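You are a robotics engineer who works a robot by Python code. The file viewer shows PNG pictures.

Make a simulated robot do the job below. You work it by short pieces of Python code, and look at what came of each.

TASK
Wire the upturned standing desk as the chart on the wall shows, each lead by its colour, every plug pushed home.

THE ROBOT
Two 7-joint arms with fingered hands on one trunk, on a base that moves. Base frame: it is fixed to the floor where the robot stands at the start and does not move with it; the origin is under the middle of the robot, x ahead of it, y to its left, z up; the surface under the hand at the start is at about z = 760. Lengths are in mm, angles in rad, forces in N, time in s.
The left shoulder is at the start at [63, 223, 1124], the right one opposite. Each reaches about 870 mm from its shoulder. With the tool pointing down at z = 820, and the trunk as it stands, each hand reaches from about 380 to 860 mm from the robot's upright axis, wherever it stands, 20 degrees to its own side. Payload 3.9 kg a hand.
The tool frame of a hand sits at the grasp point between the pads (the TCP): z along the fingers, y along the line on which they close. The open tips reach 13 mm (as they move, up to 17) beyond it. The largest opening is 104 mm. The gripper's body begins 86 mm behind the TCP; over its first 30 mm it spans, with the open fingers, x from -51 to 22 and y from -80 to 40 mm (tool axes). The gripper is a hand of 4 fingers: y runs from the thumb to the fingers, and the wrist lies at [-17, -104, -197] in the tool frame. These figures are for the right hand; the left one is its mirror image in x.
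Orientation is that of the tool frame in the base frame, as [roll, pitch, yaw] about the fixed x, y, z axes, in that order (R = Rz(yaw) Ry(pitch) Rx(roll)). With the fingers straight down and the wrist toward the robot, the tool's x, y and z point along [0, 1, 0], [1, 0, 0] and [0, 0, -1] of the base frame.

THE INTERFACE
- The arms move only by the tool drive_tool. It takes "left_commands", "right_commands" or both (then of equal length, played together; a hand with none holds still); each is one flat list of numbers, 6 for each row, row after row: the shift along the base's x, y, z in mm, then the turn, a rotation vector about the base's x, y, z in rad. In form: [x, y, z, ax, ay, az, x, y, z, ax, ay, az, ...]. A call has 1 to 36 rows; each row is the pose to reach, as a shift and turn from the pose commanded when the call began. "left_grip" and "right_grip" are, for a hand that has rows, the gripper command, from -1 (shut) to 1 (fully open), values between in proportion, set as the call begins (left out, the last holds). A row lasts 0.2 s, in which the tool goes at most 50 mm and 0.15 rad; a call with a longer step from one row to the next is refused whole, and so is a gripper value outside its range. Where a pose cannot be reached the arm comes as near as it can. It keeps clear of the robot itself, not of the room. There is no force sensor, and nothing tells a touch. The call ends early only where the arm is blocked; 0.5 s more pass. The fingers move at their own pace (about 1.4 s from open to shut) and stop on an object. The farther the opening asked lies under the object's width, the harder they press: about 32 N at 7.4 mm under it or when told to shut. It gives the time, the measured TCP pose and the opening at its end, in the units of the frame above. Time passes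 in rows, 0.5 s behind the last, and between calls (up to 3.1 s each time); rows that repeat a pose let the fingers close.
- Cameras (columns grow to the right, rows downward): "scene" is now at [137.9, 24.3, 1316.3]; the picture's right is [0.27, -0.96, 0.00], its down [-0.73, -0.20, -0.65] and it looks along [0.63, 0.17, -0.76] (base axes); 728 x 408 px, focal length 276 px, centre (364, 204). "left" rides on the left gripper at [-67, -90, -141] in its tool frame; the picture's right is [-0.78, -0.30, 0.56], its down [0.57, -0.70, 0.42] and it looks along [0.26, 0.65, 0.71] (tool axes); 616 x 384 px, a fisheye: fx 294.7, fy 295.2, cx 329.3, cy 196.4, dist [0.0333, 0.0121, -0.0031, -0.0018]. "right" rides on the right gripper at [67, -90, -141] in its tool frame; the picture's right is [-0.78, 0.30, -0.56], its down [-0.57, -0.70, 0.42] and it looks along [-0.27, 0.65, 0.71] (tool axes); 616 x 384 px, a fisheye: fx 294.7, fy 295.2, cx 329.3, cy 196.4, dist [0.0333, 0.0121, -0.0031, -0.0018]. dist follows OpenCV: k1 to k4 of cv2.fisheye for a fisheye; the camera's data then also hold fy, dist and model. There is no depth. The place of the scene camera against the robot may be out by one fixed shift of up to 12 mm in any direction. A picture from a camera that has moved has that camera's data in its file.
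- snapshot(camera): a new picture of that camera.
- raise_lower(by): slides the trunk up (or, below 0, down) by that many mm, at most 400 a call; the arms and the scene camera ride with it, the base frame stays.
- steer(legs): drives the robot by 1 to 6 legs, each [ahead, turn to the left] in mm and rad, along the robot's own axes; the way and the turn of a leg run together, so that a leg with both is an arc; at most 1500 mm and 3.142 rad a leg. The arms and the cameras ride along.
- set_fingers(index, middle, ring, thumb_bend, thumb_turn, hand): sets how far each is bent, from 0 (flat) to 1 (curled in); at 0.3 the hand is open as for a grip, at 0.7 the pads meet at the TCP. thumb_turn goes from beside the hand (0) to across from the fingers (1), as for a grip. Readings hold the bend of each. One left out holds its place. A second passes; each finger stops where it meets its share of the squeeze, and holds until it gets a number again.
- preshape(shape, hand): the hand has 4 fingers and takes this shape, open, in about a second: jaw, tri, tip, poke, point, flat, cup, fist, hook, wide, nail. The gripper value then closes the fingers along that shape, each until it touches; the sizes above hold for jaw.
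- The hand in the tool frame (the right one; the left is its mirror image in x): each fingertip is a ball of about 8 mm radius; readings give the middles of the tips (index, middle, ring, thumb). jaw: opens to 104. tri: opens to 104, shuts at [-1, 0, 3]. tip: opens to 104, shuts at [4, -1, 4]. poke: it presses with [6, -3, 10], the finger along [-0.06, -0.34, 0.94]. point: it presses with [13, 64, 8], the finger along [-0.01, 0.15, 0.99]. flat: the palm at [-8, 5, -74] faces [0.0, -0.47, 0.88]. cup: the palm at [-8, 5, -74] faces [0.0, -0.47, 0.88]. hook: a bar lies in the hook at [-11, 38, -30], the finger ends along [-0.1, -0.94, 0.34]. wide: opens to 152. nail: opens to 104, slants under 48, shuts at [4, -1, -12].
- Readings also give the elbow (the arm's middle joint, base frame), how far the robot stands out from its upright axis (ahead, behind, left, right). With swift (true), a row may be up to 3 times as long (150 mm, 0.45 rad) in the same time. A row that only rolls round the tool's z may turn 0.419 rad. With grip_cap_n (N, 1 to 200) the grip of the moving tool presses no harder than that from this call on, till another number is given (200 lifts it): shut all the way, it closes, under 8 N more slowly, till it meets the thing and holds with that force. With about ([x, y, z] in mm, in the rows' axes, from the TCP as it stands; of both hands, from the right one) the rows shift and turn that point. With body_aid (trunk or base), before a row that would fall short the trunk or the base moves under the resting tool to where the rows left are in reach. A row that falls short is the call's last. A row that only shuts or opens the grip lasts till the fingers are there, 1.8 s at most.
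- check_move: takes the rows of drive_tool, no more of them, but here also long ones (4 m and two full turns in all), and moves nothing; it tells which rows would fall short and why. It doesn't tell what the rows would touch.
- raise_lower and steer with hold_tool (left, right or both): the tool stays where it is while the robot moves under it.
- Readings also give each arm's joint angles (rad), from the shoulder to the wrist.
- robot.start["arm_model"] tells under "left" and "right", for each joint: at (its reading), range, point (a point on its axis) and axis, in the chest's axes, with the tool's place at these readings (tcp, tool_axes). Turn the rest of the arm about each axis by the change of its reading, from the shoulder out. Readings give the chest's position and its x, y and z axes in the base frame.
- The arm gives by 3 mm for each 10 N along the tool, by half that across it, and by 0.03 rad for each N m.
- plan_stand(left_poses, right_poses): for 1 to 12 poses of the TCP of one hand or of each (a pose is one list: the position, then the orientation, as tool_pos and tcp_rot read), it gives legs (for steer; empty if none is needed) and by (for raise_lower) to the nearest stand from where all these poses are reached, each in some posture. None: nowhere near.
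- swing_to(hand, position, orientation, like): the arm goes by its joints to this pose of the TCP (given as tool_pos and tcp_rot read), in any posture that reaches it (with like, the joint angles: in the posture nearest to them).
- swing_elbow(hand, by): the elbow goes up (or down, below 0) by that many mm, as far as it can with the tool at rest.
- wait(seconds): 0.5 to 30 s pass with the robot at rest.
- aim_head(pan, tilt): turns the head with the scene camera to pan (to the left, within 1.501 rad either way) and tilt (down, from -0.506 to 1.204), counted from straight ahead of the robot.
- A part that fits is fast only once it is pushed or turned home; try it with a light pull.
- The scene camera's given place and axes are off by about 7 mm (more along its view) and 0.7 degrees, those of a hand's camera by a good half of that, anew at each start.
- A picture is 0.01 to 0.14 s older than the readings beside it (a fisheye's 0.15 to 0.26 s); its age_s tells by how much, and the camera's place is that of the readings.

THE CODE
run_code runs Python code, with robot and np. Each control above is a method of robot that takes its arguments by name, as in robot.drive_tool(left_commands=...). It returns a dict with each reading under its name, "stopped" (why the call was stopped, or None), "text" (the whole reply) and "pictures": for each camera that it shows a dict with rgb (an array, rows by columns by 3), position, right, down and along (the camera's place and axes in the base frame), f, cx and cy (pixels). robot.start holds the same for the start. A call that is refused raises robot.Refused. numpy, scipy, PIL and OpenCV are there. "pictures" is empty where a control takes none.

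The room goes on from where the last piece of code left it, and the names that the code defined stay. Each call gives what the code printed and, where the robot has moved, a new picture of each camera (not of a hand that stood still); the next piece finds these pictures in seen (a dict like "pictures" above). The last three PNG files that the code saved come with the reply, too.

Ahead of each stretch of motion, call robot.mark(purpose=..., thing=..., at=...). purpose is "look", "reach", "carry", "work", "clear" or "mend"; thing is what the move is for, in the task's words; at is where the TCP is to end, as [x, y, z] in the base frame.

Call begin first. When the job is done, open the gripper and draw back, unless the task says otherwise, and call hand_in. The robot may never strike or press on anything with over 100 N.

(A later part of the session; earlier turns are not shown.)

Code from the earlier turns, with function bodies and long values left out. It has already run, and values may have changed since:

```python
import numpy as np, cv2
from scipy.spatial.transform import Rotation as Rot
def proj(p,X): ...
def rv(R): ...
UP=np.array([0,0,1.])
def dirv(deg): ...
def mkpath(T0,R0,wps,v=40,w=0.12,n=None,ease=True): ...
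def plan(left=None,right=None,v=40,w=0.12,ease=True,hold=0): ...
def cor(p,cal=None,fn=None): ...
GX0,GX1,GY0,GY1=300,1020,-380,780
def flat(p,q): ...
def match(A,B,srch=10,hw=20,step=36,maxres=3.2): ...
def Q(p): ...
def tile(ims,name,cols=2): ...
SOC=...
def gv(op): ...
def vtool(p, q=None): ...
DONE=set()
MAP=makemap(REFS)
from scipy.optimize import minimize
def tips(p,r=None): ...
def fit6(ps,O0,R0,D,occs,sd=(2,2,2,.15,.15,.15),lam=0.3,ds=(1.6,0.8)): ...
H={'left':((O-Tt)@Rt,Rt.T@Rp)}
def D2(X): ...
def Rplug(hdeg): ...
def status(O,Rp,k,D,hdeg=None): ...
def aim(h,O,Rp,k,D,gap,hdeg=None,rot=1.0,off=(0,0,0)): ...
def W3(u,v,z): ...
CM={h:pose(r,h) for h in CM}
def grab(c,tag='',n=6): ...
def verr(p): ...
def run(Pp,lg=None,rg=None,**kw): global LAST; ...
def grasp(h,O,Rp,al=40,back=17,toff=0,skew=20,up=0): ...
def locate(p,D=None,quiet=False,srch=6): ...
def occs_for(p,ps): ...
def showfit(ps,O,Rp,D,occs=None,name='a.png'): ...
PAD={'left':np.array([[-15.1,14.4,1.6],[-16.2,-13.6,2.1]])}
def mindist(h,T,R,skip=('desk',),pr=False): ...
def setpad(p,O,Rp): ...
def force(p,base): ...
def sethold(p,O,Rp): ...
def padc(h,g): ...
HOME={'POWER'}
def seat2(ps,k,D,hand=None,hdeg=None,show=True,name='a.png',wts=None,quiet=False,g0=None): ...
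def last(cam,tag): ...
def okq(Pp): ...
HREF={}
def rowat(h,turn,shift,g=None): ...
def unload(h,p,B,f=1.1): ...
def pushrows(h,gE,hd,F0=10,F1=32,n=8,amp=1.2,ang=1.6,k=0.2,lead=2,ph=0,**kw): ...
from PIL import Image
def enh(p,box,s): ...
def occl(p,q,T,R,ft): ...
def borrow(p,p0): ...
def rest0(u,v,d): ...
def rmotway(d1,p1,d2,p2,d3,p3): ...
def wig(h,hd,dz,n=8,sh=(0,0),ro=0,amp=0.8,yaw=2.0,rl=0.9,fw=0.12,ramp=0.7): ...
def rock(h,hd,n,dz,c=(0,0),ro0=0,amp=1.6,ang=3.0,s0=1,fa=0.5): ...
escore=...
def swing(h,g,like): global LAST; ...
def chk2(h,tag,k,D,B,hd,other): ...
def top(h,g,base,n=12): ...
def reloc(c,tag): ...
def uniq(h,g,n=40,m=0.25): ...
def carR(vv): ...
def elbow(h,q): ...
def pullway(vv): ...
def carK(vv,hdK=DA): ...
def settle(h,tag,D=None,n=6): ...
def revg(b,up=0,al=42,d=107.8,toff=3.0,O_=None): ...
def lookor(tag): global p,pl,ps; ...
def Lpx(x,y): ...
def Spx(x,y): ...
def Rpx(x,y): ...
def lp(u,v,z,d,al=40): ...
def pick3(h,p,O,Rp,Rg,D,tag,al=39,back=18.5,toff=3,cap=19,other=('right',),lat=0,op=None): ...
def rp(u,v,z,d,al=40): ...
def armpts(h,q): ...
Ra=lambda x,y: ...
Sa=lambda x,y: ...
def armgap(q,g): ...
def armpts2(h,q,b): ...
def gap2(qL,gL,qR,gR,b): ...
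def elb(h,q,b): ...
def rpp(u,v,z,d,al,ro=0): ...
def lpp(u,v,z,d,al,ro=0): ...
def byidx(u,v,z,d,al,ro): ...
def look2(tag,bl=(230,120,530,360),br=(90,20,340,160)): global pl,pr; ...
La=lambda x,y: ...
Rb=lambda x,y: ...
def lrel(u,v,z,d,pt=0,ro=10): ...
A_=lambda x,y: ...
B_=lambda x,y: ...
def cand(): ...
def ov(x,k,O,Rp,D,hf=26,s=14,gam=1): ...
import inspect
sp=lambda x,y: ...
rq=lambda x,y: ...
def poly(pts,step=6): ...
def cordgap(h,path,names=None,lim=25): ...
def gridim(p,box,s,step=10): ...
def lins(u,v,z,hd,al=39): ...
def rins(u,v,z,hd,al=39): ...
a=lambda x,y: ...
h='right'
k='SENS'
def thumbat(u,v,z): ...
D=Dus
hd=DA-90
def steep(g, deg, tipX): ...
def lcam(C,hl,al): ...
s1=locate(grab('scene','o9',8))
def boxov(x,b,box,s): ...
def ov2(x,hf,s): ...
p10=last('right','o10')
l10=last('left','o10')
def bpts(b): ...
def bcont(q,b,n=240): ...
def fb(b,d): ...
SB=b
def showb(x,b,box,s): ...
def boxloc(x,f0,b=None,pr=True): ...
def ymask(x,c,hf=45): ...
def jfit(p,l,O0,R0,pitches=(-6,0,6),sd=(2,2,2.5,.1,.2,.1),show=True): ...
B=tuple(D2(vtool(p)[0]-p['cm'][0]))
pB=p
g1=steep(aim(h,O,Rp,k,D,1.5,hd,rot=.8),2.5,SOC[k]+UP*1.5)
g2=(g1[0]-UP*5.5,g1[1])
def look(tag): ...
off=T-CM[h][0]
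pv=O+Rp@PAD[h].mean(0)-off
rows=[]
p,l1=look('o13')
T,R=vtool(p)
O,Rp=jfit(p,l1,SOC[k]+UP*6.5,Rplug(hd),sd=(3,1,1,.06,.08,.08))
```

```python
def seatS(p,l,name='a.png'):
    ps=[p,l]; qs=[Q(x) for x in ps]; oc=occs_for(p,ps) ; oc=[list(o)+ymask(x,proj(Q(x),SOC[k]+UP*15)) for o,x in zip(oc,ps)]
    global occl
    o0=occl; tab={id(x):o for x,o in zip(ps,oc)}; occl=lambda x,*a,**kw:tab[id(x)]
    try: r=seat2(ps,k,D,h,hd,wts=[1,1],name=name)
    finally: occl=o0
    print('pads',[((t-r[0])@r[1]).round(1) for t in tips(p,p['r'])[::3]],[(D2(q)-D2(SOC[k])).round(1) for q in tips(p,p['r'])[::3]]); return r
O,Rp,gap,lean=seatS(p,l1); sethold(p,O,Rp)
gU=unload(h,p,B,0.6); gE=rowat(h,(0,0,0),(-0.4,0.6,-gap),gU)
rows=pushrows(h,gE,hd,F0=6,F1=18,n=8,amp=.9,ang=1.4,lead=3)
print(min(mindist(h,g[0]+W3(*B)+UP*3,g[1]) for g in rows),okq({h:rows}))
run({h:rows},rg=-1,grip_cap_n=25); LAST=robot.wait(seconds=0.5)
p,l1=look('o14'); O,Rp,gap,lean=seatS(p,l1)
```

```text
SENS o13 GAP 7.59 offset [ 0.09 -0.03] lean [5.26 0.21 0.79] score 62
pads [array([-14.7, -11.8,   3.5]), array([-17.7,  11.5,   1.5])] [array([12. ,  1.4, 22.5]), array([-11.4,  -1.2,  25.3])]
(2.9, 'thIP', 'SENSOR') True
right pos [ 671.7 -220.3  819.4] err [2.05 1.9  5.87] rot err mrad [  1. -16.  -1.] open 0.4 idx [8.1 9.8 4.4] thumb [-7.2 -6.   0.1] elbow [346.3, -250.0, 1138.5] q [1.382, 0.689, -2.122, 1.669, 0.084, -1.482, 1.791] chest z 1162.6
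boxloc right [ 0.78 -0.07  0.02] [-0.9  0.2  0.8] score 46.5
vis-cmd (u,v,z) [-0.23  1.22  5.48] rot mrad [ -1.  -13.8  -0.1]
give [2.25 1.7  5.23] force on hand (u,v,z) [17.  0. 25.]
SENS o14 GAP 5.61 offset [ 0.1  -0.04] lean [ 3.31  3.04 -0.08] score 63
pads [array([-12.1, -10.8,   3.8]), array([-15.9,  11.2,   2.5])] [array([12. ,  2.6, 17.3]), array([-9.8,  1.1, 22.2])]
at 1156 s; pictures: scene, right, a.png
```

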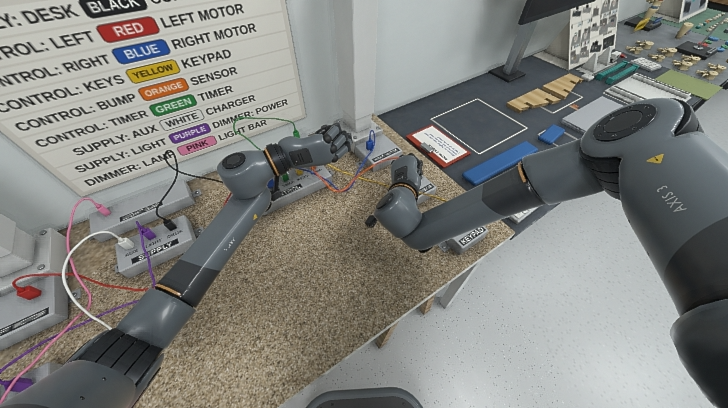

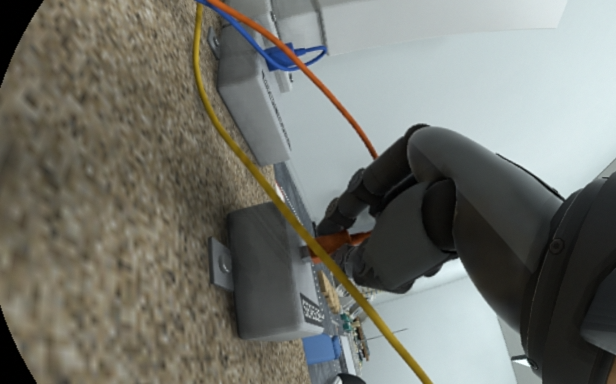

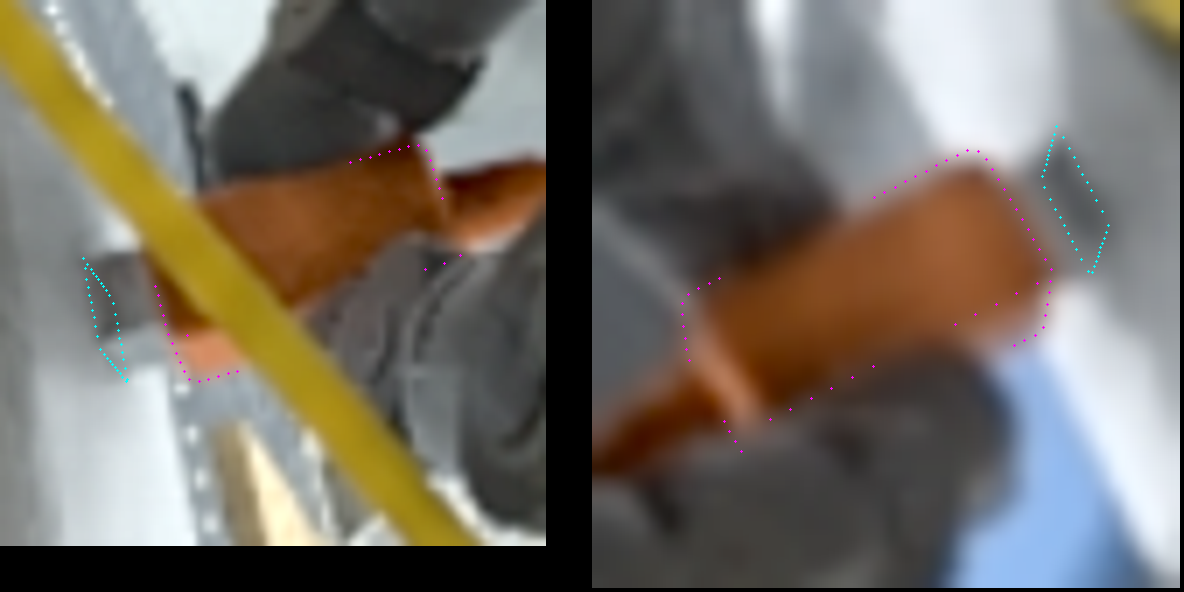

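```python
gU=unload(h,p,B,0.95); On=SOC[k]+UP*gap
goal=grasp(h,On,Rplug(hd),42,21.5,0.8,23); gG=(goal[0]-W3(*B),Rot.from_rotvec(-W3(2e-3,-2e-3,4e-3)).as_matrix()@goal[1])
gS=(goal[0]-UP*(gap+3),goal[1]); print(D2(gG[0]-gU[0]),np.degrees(D2(rv(gG[1]@gU[1].T))),mindist(h,*gS))
P_=[gU,gU]+mkpath(*gU,[gG],2.5,.035); assert okq({h:P_}) is True
run(plan(right=[gU],v=6,ease=False)); run({h:P_},rg=gv(19)); LAST=robot.wait(seconds=0.5)
p,l1=look('o15'); O,Rp,gap,lean=seatS(p,l1)
```

```text
[ 0.85 -2.06 11.21] [0.17 8.61 2.53] (11.6, 'thIP', 'SENSOR')
right pos [ 672.4 -220.1  819. ] err [0.83 0.22 0.5 ] rot err mrad [ 3. -8. -4.] open 0.4 idx [8.1 9.8 4.4] thumb [-7.2 -6.   0.1] elbow [347.9, -252.5, 1141.2] q [1.386, 0.693, -2.117, 1.676, 0.089, -1.48, 1.78] chest z 1163.1
right pos [ 673.1 -221.5  830.6] err [0.43 0.75 0.88] rot err mrad [-1. -3. -1.] open 19.5 idx [ 8.2 16.6  4.5] thumb [ -0.5 -18.4   2. ] elbow [343.4, -254.7, 1163.7] q [1.445, 0.728, -2.108, 1.723, 0.183, -1.396, 1.611] chest z 1163.3
boxloc right [ 1.41 -0.64  1.83] [-0.5 -0.7  0.7] score 40.9
vis-cmd (u,v,z) [-2.56  0.09  0.07] rot mrad [ 0.8 -2.6  1.1]
give [-0.07  0.57 -0.17] force on hand (u,v,z) [-0.  3. -2.]
SENS o15 GAP 6.23 offset [ 0.01 -0.08] lean [ 5.34  2.81 -0.83] score 64
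pads [array([-22.5, -16.8,   3.2]), array([-17. ,  18.7,   7.2])] [array([18.3, -0.1, 28. ]), array([-17.3,   4.9,  24.7])]
at 1160 s; pictures: scene, right, a.png
```

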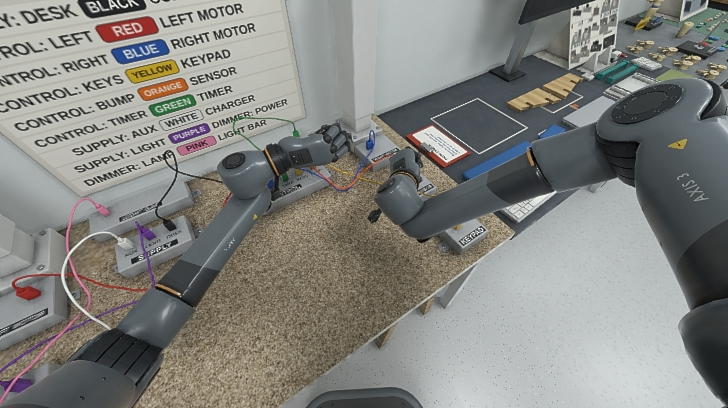

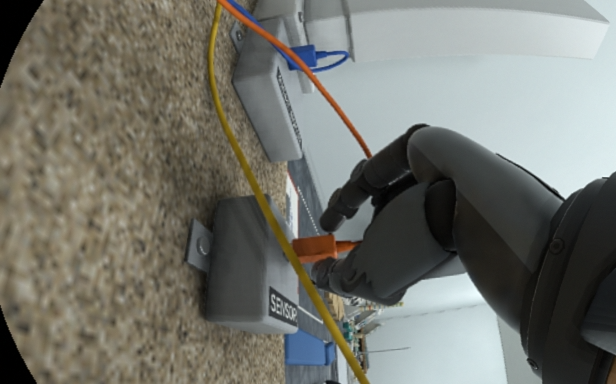

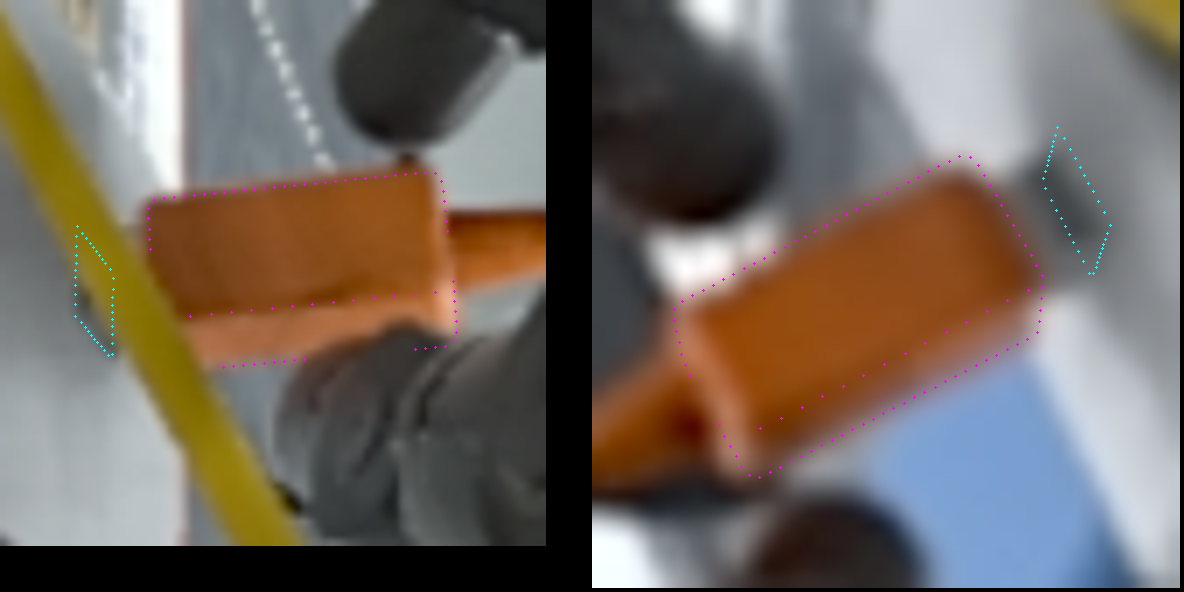

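```python
g=rowat(h,(0,0,2.5),(0.3,-2.8,0.5))
run({h:[g]},rg=-1,grip_cap_n=9); run({h:[g]},rg=-1,grip_cap_n=27)
H[h]=((On-goal[0])@goal[1],goal[1].T@Rplug(hd))
gE=rowat(h,(0,0,0),(-1.3,2.0,-gap+0.5),g)
g1=rowat(h,(0,0,0),(-1.0,1.8,-0.5),g); CMs=CM[h]; CM[h]=g1; rows=[g1]+pushrows(h,gE,hd,F0=8,F1=22,n=8,amp=1.1,ang=1.6,lead=3,side=.11); CM[h]=CMs
assert okq({h:rows}) is True
run({h:rows}); LAST=robot.wait(seconds=0.5)
p,l1=look('o16'); O,Rp,gap,lean=seatS(p,l1)
```

```text
right pos [ 672.2 -225.1  829.3] err [-1.13 -0.1  -0.92] rot err mrad [-0. -2. -1.] open 6.7 idx [ 8.  10.7  4.5] thumb [ -0.7 -13.9   2.7] elbow [340.6, -259.6, 1165.4] q [1.449, 0.754, -2.124, 1.735, 0.138, -1.354, 1.613] chest z 1163.2
right pos [ 672.8 -224.1  827.9] err [-0.53  0.9  -2.32] rot err mrad [-1. -3. -2.] open 4.9 idx [7.4 9.6 4.1] thumb [ -1.8 -12.1   1.4] elbow [339.4, -264.9, 1163.2] q [1.447, 0.754, -2.124, 1.733, 0.136, -1.356, 1.614] chest z 1163.7
right pos [ 671.1 -224.1  826.1] err [1.73 0.61 6.02] rot err mrad [  4. -14.   5.] open 4.9 idx [7.7 9.1 3.5] thumb [ -3.9 -11.1   1.6] elbow [339.4, -260.8, 1159.8] q [1.419, 0.737, -2.117, 1.712, 0.115, -1.388, 1.66] chest z 1164.6
boxloc right [1.47 0.71 1.18] [ 0.6 -0.7  1.1] score 44.1
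vis-cmd (u,v,z) [0.46 1.46 6.52] rot mrad [  3.3 -15.    6.4]
give [2.95 1.95 6.28] force on hand (u,v,z) [21. -0. 30.]
SENS o16 GAP 6.09 offset [ 0.17 -0.01] lean [5.91 0.21 0.37] score 62
pads [array([-17.6, -10.6,   4.4]), array([-19.5,  12.7,   3.5])] [array([10.8,  1.8, 24. ]), array([-12.4,   0.4,  25.8])]
at 1166 s; pictures: scene, right, a.png
```

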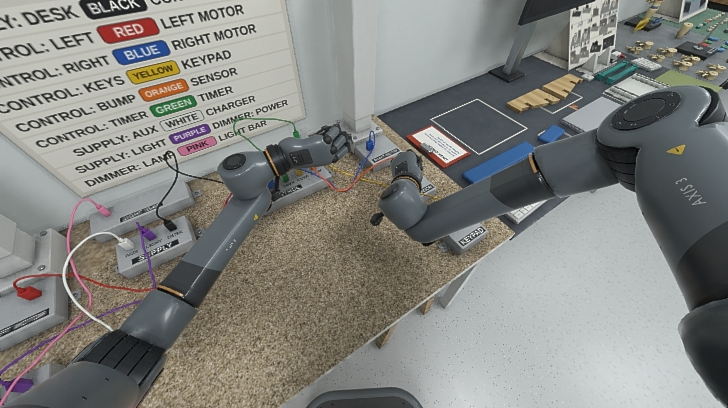

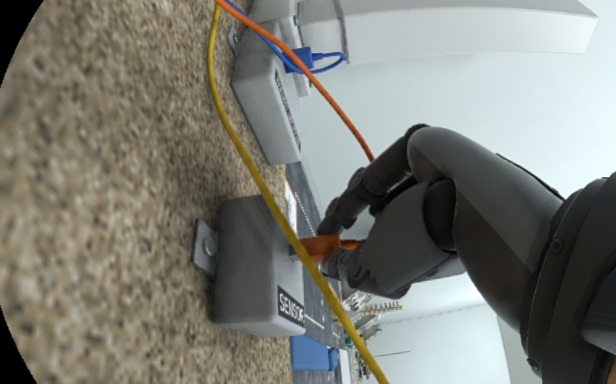

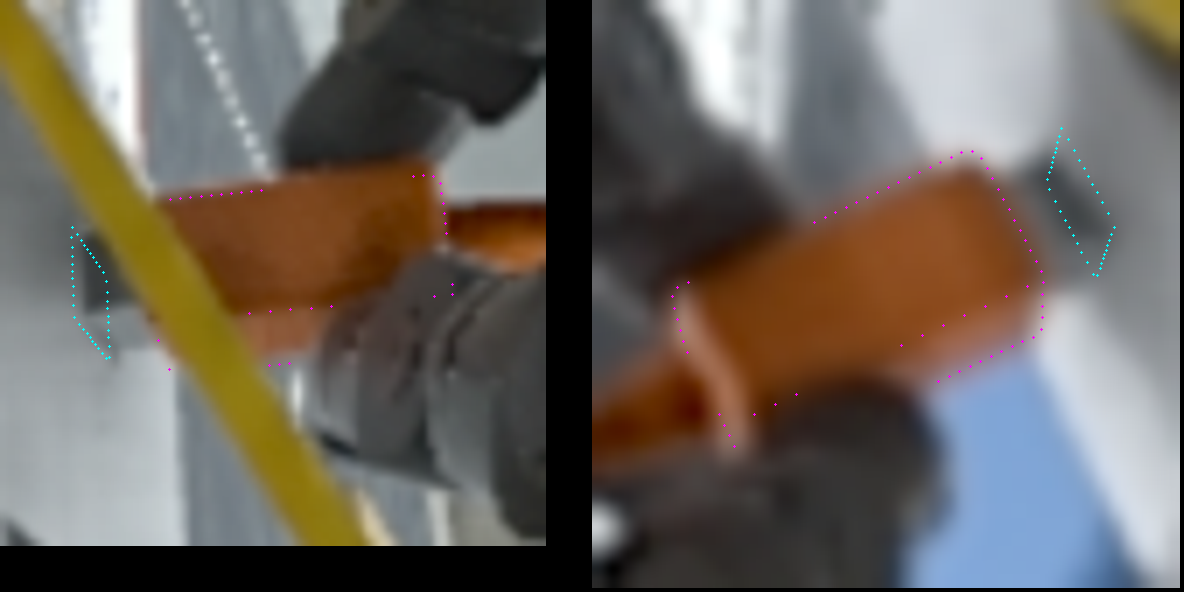

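```python
run({h:rock(h,hd,5,1.8,c=(-2.2,-0.8),ro0=0.5,amp=1.4,ang=2.4,fa=1.2)}); LAST=robot.wait(seconds=0.5)
def look(tag):
    x=grab('right',tag,10); locate(x,D,quiet=True)
    if np.abs(x['dev']).max()<1e-6: boxloc(x,np.array(pB['fn']))
    verr(x); l=grab('left',tag,10); borrow(l,l10); force(x,B); return x,l
p,l1=look('o17'); O,Rp,gap,lean=seatS(p,l1)
```

```text
right pos [ 671.2 -221.7  825. ] err [2.96 0.93 6.73] rot err mrad [ -6. -13.  -0.] open 4.2 idx [7.7 9.1 3.5] thumb [-5.  -9.5  0.6] elbow [345.3, -258.1, 1157.8] q [1.417, 0.723, -2.129, 1.705, 0.113, -1.401, 1.676] chest z 1165.7
boxloc right [ 0.27 -0.09  0.7 ] [-0.1 -0.5 -0. ] score 47.2
vis-cmd (u,v,z) [0.42 0.94 6.3 ] rot mrad [ -4.4 -11.9   3.2]
give [2.91 1.43 6.05] force on hand (u,v,z) [21. -3. 30.]
SENS o17 GAP 4.96 offset [ 0.08 -0.02] lean [ 1.96 -0.12  0.48] score 66
pads [array([-16.9, -10. ,   4.2]), array([-20.7,  12.4,   2.9])] [array([10. ,  3.4, 22. ]), array([-12.4,   1.8,  25.7])]
at 1169 s; pictures: scene, a.png
```

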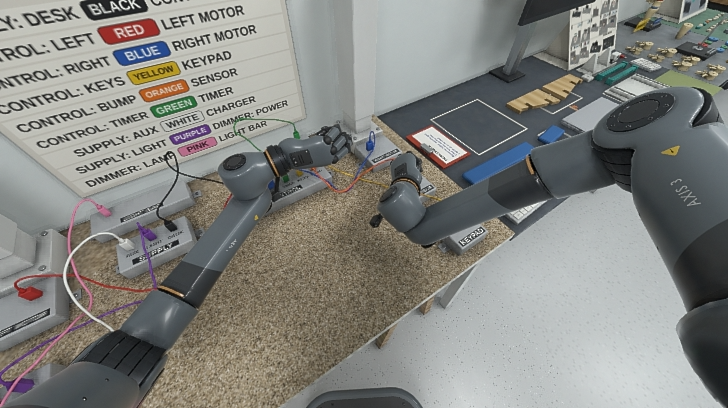

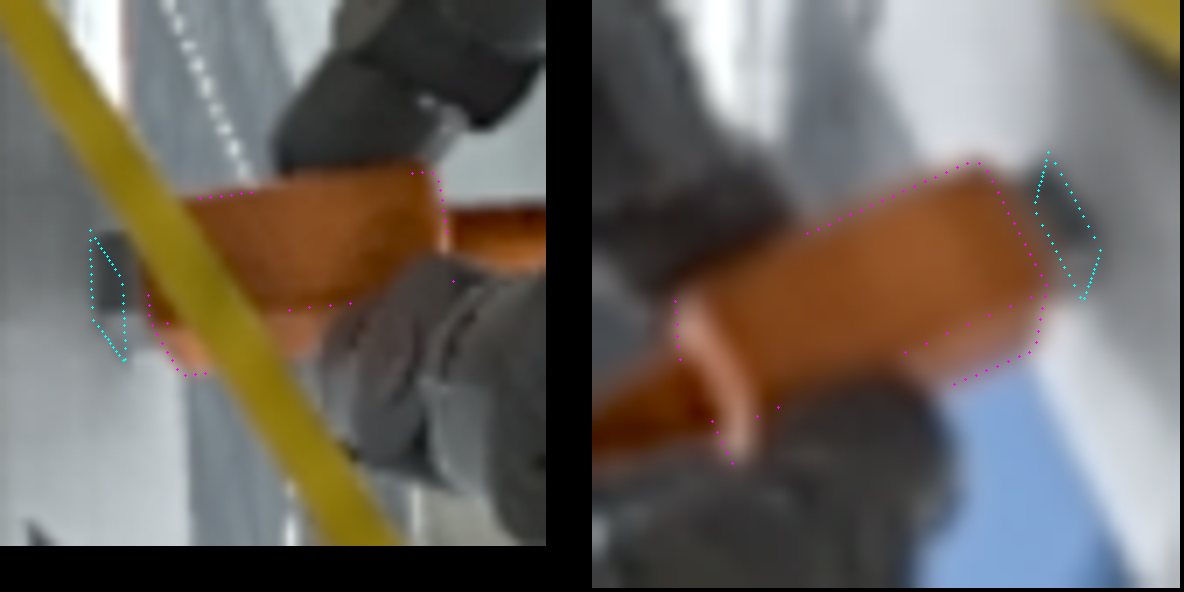

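```python
run({h:rock(h,hd,6,3.5,c=(-0.6,-0.2),ro0=0.5,amp=1.5,ang=2.6,fa=1.3)}); LAST=robot.wait(seconds=0.5)
p,l1=look('o18'); O,Rp,gap,lean=seatS(p,l1)
```

```text
right pos [ 670.4 -220.6  821.6] err [2.48 1.47 6.83] rot err mrad [ -4. -19.  -1.] open 4.1 idx [8.4 9.6 3.5] thumb [-6.2 -8.6  0.6] elbow [343.1, -258.3, 1149.5] q [1.396, 0.719, -2.117, 1.695, 0.091, -1.41, 1.684] chest z 1166.8
boxloc right [1.13 0.44 0.25] [-0.7  0.1  0.7] score 45.8
vis-cmd (u,v,z) [0.58 1.24 7.16] rot mrad [ -6.4 -17.    2.4]
give [3.07 1.73 6.91] force on hand (u,v,z) [22. -2. 34.]
SENS o18 GAP 3.26 offset [ 0.06 -0.05] lean [-0.88 -0.56  1.09] score 64
pads [array([-16. , -10.9,   4.1]), array([-20.9,  11.9,   1.6])] [array([10.7,  4.6, 19.3]), array([-12.2,   1.8,  24.1])]
at 1172 s; pictures: scene, a.png
```

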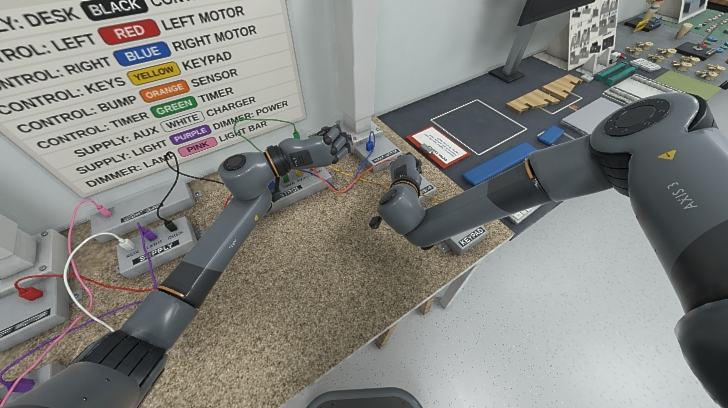

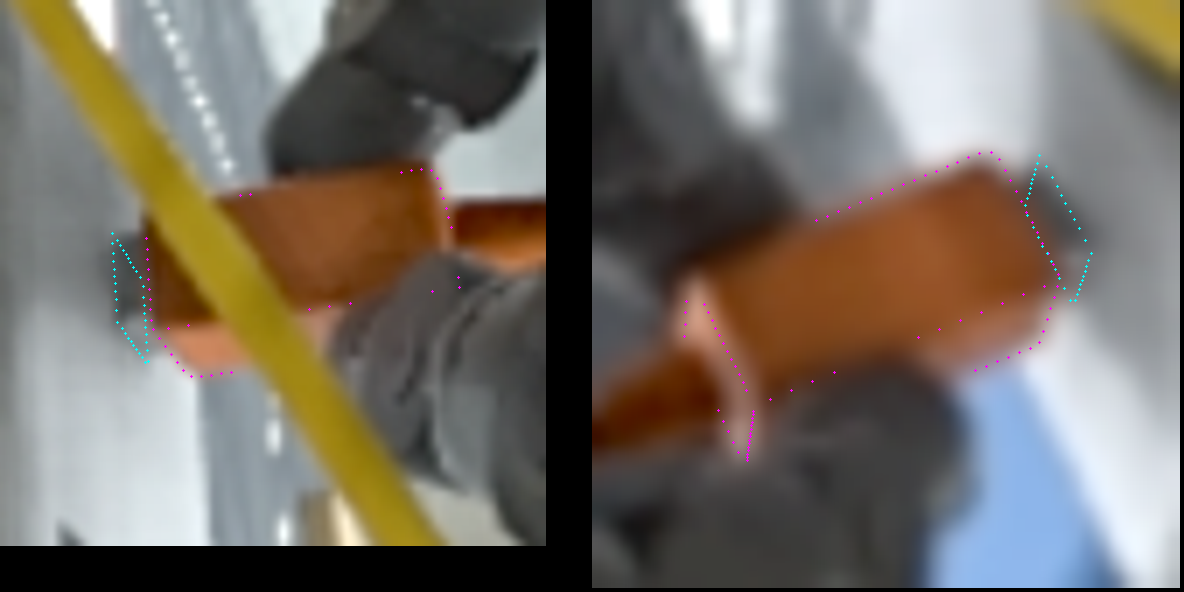

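```python
run({h:rock(h,hd,6,3.2,c=(0.3,0),ro0=0.5,amp=1.6,ang=2.8,fa=1.3)}); LAST=robot.wait(seconds=0.5)
p,l1=look('o19'); O,Rp,gap,lean=seatS(p,l1)
```

```text
right pos [ 670.9 -219.9  819.3] err [2.99 2.47 7.74] rot err mrad [ -1. -22.   2.] open 4.0 idx [8.4 9.6 3.5] thumb [-7.1 -7.8  0.9] elbow [345.9, -256.8, 1148.7] q [1.396, 0.714, -2.126, 1.689, 0.086, -1.41, 1.703] chest z 1166.7
boxloc right [ 0.69 -0.25  0.96] [-1.4 -0.   0.5] score 45.8
vis-cmd (u,v,z) [1.07 2.2  7.65] rot mrad [ -2.4 -20.2   4.3]
give [3.55 2.69 7.41] force on hand (u,v,z) [26.  2. 35.]
SENS o19 GAP 1.46 offset [ 0.1  -0.04] lean [-1.14  0.56  1.25] score 63
pads [array([-15.5, -11. ,   4.6]), array([-20.3,  11.7,   1.2])] [array([11.2,  5.3, 16.7]), array([-11.4,   1.4,  21.9])]
at 1176 s; pictures: scene, a.png
```

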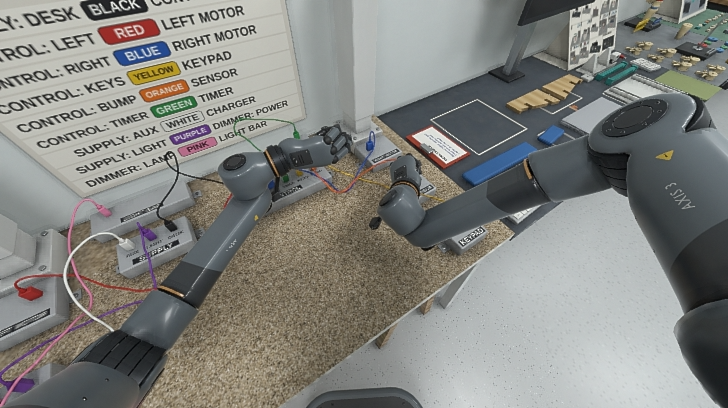

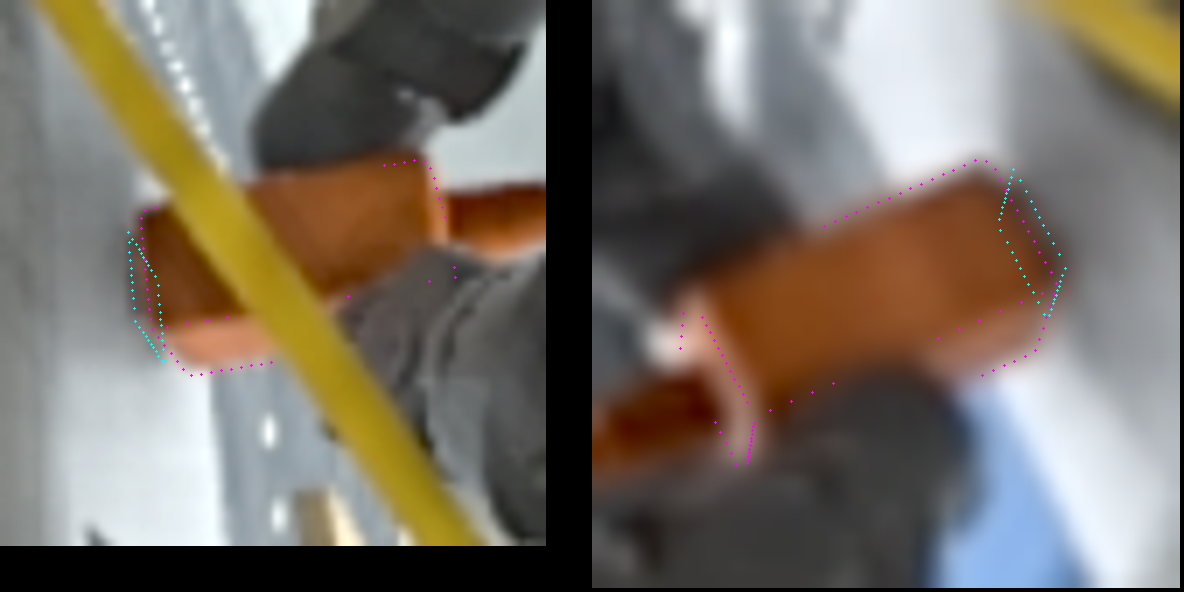

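```python
run({h:rock(h,hd,6,2.4,c=(0.4,-0.5),ro0=0.3,amp=1.6,ang=2.8,fa=1.3)}); LAST=robot.wait(seconds=0.5)
p,l1=look('o20'); O,Rp,gap,lean=seatS(p,l1)
```

```text
right pos [ 670.2 -220.5  817.3] err [2.76 2.34 8.14] rot err mrad [ -0. -23.   2.] open 4.2 idx [8.4 9.6 3.5] thumb [-7.1 -7.8  0.9] elbow [343.8, -257.3, 1147.1] q [1.401, 0.719, -2.131, 1.696, 0.082, -1.41, 1.71] chest z 1163.1
boxloc right [1.65 0.08 0.6 ] [-0.9 -0.   1.1] score 44.2
vis-cmd (u,v,z) [0.5  1.78 8.36] rot mrad [ -1.2 -20.7   3.8]
give [2.98 2.26 8.12] force on hand (u,v,z) [22. -2. 39.]
SENS o20 GAP 0.25 offset [-0.1  -0.09] lean [-0.74  1.25  1.45] score 63
pads [array([-15.1,  -9.9,   4. ]), array([-19.6,  12.9,   0.7])] [array([10.1,  4.4, 15.1]), array([-12.5,   0.6,  20.1])]
at 1179 s; pictures: scene, a.png
```

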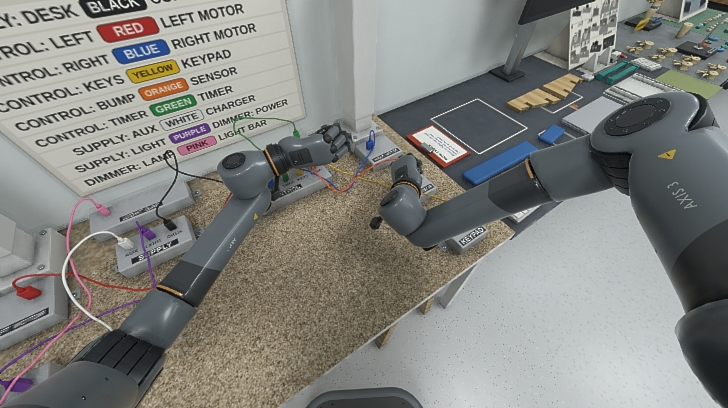

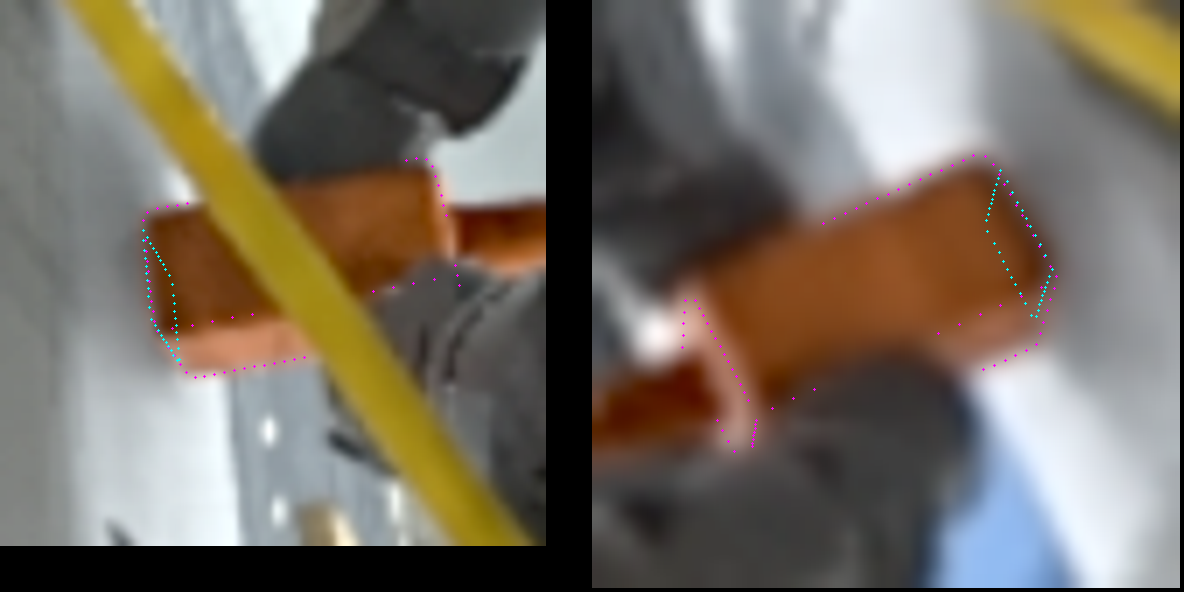

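```python
gU=unload(h,p,B,0.95)
b1=(gU[0]-dirv(hd)*26+UP*10,gU[1])
robot.mark(purpose='clear',thing='let go of the orange plug in SENSOR',at=[float(x) for x in b1[0]])
run(plan(right=[gU],v=6,ease=False))
run({h:[gU,gU]+mkpath(*gU,[b1],8,.1)},rg=gv(26)); LAST=robot.wait(seconds=0.5)
p,l1=look('o21'); O,Rp,gap,lean=seatS(p,l1); s1=locate(grab('scene','o21',8))
tile([enh(l1,(340,0,616,260),3),enh(s1,(280,110,480,260),4)],'b.png',2)
```

```text
right pos [ 670.3 -220.7  819.1] err [ 0.33 -0.36  2.23] rot err mrad [  5. -11.   2.] open 4.1 idx [7.9 9.5 4.1] thumb [-7.1 -7.8  0.9] elbow [342.8, -258.2, 1149.8] q [1.405, 0.723, -2.126, 1.703, 0.093, -1.408, 1.698] chest z 1162.9
right pos [ 665.8 -194.8  827.7] err [-0.86 -0.25  0.83] rot err mrad [ 2. -4.  2.] open 27.1 idx [ 9.  21.2  4.4] thumb [ -0.3 -23.    3. ] elbow [349.7, -251.2, 1153.3] q [1.424, 0.693, -2.11, 1.752, 0.133, -1.47, 1.681] chest z 1163.2
boxloc right [0.55 0.76 3.76] [-2.1 -1.8  0.3] score 39.8
vis-cmd (u,v,z) [-3.6   1.41  4.29] rot mrad [-0.3 -3.5  4.9]
give [-1.12  1.89  4.04] force on hand (u,v,z) [-6.  2. 18.]
SENS o21 GAP 4.24 offset [ 0.04 -0.07] lean [ 3.14  1.46 -1.86] score 63
pads [array([-26.3, -17.6,  31.9]), array([-15.7,  26.2,  35.2])] [array([19.6, 29.3, 31.8]), array([-24.4,  34.6,  22.5])]
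Traceback (most recent call last):
  File "code715", line 6, in <module>
    p,l1=look('o21'); O,Rp,gap,lean=seatS(p,l1); s1=locate(grab('scene','o21',8))
                                                    ~~~~~~^^^^^^^^^^^^^^^^^^^^^^^
  File "code71", line 7, in locate
    q=Q(p); F=flat(p,q); m=match(F,MAP,srch if it==0 else 3,14,16,3.2)
                           ~~~~~^^^^^^^^^^^^^^^^^^^^^^^^^^^^^^^^^^^^^^
  File "code16", line 34, in match
    if not(ma[i,j] and mb[i,j]) or max(ra_[i,j],rb_[i,j])>maxres: continue
                                       ~~~^^^^^
IndexError: invalid index to scalar variable.
at 1183 s; pictures: scene, right, a.png
```

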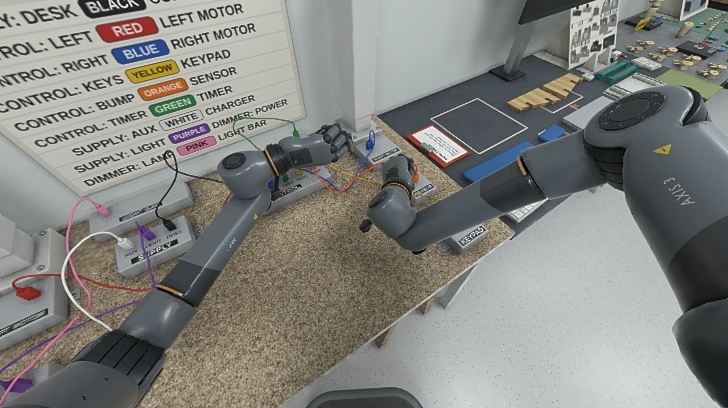

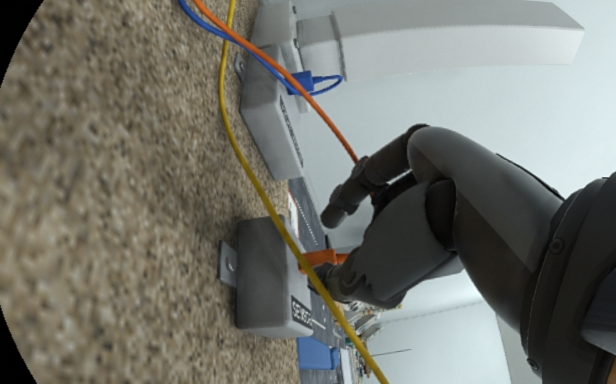

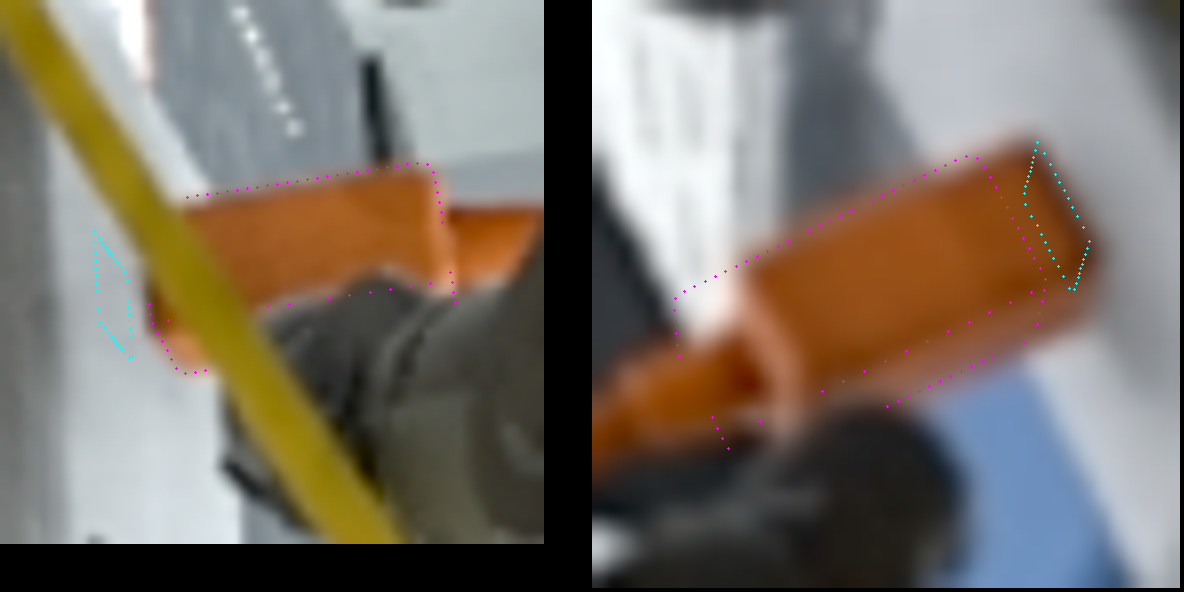

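```python
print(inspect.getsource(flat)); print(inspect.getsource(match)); print([np.shape(m) for m in MAP])
import linecache
for fn in (flat,match): 
    f=fn.__code__.co_filename; print(f)
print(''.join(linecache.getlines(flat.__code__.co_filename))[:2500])
```

```text
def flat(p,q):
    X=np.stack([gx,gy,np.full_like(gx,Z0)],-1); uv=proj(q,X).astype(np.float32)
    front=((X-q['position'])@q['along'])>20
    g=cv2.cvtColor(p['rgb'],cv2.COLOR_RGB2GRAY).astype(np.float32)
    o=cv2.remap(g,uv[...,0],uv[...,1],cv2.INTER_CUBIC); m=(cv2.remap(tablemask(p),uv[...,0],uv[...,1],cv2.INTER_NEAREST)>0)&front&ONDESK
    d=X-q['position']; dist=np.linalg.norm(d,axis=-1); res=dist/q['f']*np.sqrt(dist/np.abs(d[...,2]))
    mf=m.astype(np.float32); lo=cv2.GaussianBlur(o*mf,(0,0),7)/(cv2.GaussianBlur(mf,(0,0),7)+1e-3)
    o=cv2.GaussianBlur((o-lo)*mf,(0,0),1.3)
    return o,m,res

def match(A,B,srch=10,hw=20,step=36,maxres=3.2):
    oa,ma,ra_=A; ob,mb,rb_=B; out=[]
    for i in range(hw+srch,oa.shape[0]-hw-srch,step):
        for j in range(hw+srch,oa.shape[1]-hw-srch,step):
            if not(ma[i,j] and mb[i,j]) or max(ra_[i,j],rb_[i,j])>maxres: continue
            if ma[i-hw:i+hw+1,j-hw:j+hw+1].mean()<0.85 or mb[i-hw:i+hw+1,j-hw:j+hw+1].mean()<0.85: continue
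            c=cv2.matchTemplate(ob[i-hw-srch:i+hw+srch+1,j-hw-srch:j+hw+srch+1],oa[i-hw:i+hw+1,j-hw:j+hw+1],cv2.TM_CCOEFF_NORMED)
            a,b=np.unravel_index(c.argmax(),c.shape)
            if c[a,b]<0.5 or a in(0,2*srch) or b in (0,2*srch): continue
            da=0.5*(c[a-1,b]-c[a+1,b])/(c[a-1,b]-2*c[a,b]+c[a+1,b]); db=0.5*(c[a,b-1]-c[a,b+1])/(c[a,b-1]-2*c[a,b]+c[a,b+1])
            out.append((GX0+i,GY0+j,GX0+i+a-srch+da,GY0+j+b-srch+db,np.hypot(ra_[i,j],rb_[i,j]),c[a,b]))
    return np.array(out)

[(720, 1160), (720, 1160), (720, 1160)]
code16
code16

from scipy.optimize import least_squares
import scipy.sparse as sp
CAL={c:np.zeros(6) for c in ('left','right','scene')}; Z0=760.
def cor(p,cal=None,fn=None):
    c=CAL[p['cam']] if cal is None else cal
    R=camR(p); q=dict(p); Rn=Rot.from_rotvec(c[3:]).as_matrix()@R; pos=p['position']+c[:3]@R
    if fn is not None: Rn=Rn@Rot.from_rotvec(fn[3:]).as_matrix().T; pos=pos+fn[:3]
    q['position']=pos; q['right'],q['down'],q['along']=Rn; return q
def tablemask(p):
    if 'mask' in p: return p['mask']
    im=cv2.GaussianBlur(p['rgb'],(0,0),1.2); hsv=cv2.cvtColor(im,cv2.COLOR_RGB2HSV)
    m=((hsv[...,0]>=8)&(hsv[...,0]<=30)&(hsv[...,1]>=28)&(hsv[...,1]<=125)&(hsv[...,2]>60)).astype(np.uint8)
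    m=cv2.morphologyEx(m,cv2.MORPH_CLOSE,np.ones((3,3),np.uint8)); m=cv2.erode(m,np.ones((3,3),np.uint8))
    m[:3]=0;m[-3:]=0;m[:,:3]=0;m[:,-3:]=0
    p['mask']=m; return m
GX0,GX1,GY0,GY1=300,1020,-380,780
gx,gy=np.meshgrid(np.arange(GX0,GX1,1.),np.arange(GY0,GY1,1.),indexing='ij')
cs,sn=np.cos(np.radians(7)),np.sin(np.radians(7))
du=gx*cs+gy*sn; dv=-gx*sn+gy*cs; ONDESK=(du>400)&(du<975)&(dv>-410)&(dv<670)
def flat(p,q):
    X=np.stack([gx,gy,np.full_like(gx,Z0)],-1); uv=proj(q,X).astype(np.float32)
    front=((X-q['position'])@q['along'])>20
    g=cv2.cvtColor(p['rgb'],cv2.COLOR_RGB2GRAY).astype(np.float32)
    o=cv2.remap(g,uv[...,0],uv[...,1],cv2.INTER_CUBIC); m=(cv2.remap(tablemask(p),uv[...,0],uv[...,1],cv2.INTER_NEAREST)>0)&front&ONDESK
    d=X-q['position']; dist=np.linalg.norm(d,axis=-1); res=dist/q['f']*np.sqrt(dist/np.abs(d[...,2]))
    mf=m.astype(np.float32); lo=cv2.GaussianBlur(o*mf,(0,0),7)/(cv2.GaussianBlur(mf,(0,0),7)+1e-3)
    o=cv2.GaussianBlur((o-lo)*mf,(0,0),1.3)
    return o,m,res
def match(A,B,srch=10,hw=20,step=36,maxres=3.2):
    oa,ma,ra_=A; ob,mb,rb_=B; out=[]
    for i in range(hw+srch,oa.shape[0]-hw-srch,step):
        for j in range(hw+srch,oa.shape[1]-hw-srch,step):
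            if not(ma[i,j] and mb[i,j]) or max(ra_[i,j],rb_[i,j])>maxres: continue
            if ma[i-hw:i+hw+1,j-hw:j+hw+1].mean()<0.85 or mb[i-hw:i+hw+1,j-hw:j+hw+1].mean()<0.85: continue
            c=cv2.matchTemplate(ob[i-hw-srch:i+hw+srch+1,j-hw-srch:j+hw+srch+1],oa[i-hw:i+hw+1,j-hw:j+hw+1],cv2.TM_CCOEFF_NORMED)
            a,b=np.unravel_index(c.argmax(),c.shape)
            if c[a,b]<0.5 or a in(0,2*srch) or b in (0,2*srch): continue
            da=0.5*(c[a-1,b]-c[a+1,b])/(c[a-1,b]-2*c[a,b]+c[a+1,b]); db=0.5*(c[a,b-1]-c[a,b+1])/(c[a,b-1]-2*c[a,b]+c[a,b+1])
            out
at 1183 s; pictures: none, as the robot has not moved
```

```python
gx,gy=np.meshgrid(np.arange(GX0,GX1,1.),np.arange(GY0,GY1,1.),indexing='ij')
p=locate(grab('right','o22',10)); verr(p); l1=locate(grab('left','o22',10)); s1=locate(grab('scene','o22',8))
O,Rp,gap,lean=seatS(p,l1)
tile([enh(l1,(340,0,616,260),3),enh(s1,(280,110,480,260),4)],'b.png',2)
```

```text
locate right 72 med px 0.13 0 dev [ 0.9 -1.2 -2.1  1.7  1.  -0.7] sd [0.07 0.07 0.09]
vis-cmd (u,v,z) [-2.91  0.54  0.1 ] rot mrad [ 3.8 -2.2  2.1]
locate left 51 med px 0.07 0 dev [-1.9  0.4  1.2 -1.4  0.1  0.5] sd [0.25 0.3  0.36]
locate scene 360 med px 0.06 0 dev [-0.7  2.7  0.4  2.5  0.7  1.3] sd [0.37 0.45 0.26]
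SENS o22 GAP 0.31 offset [-0.03 -0.03] lean [ 0.09  0.75 -0.57] score 68
pads [array([-27.5, -19.5,  28.7]), array([-17.7,  24.3,  33.6])] [array([20.2, 28.4, 27.6]), array([-23.7,  33.8,  18.4])]
at 1183 s; pictures: a.png, b.png
```

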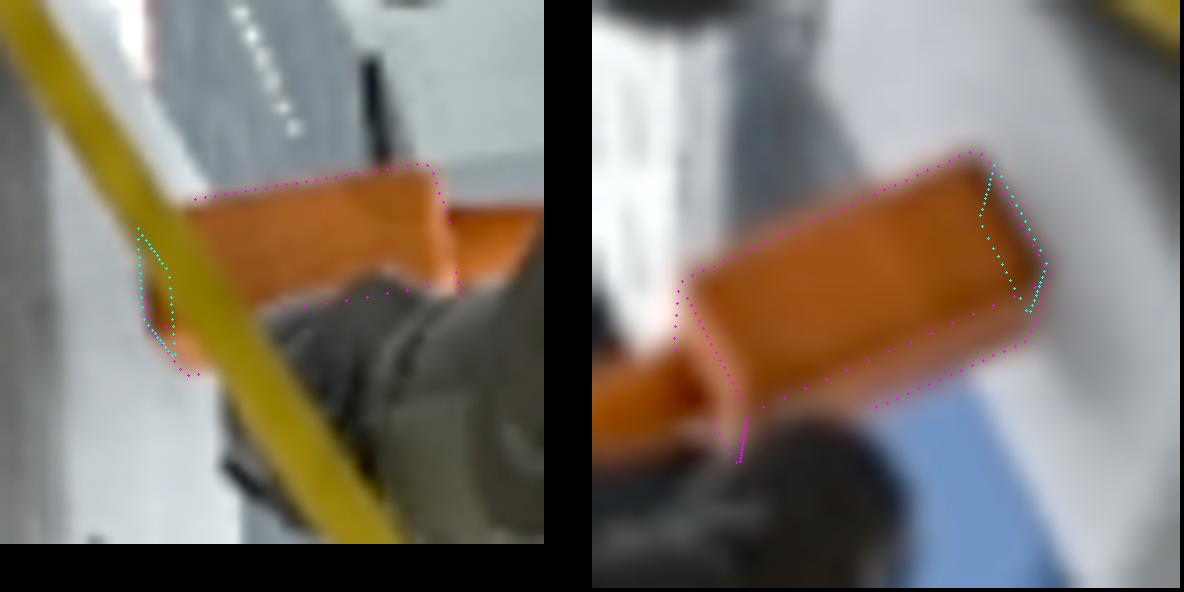

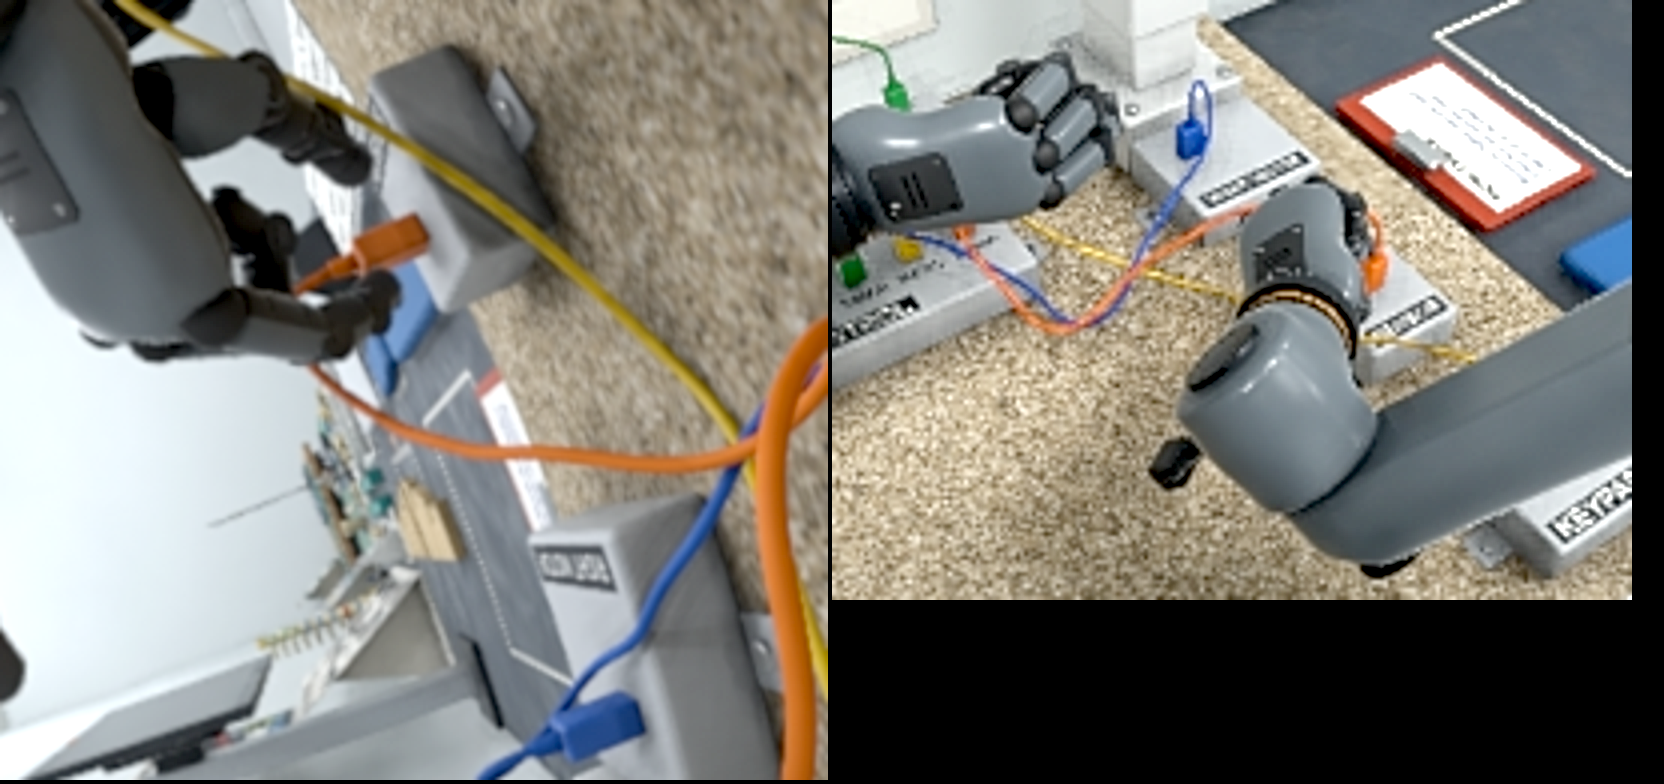

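```python
DONE.add('SENS'); HOME.add('SENS'); print(DONE)
rw=last('right','w1'); sw=last('scene','w1')
tile([gridim(rw,(255,0,445,150),5),gridim(sw,(235,135,345,215),8)],'a.png',2)
```

```text
{'LEFT', 'LBAR', 'CHG', 'LMOT', 'KEYS', 'RMOT', 'CTIMER', 'DPOW', 'RIGHT', 'BUMP', 'DESK', 'LIGHT', 'DLAMP', 'KEYPAD', 'SENS', 'TIMER', 'POWER', 'AUX'}
at 1183 s; pictures: a.png
```

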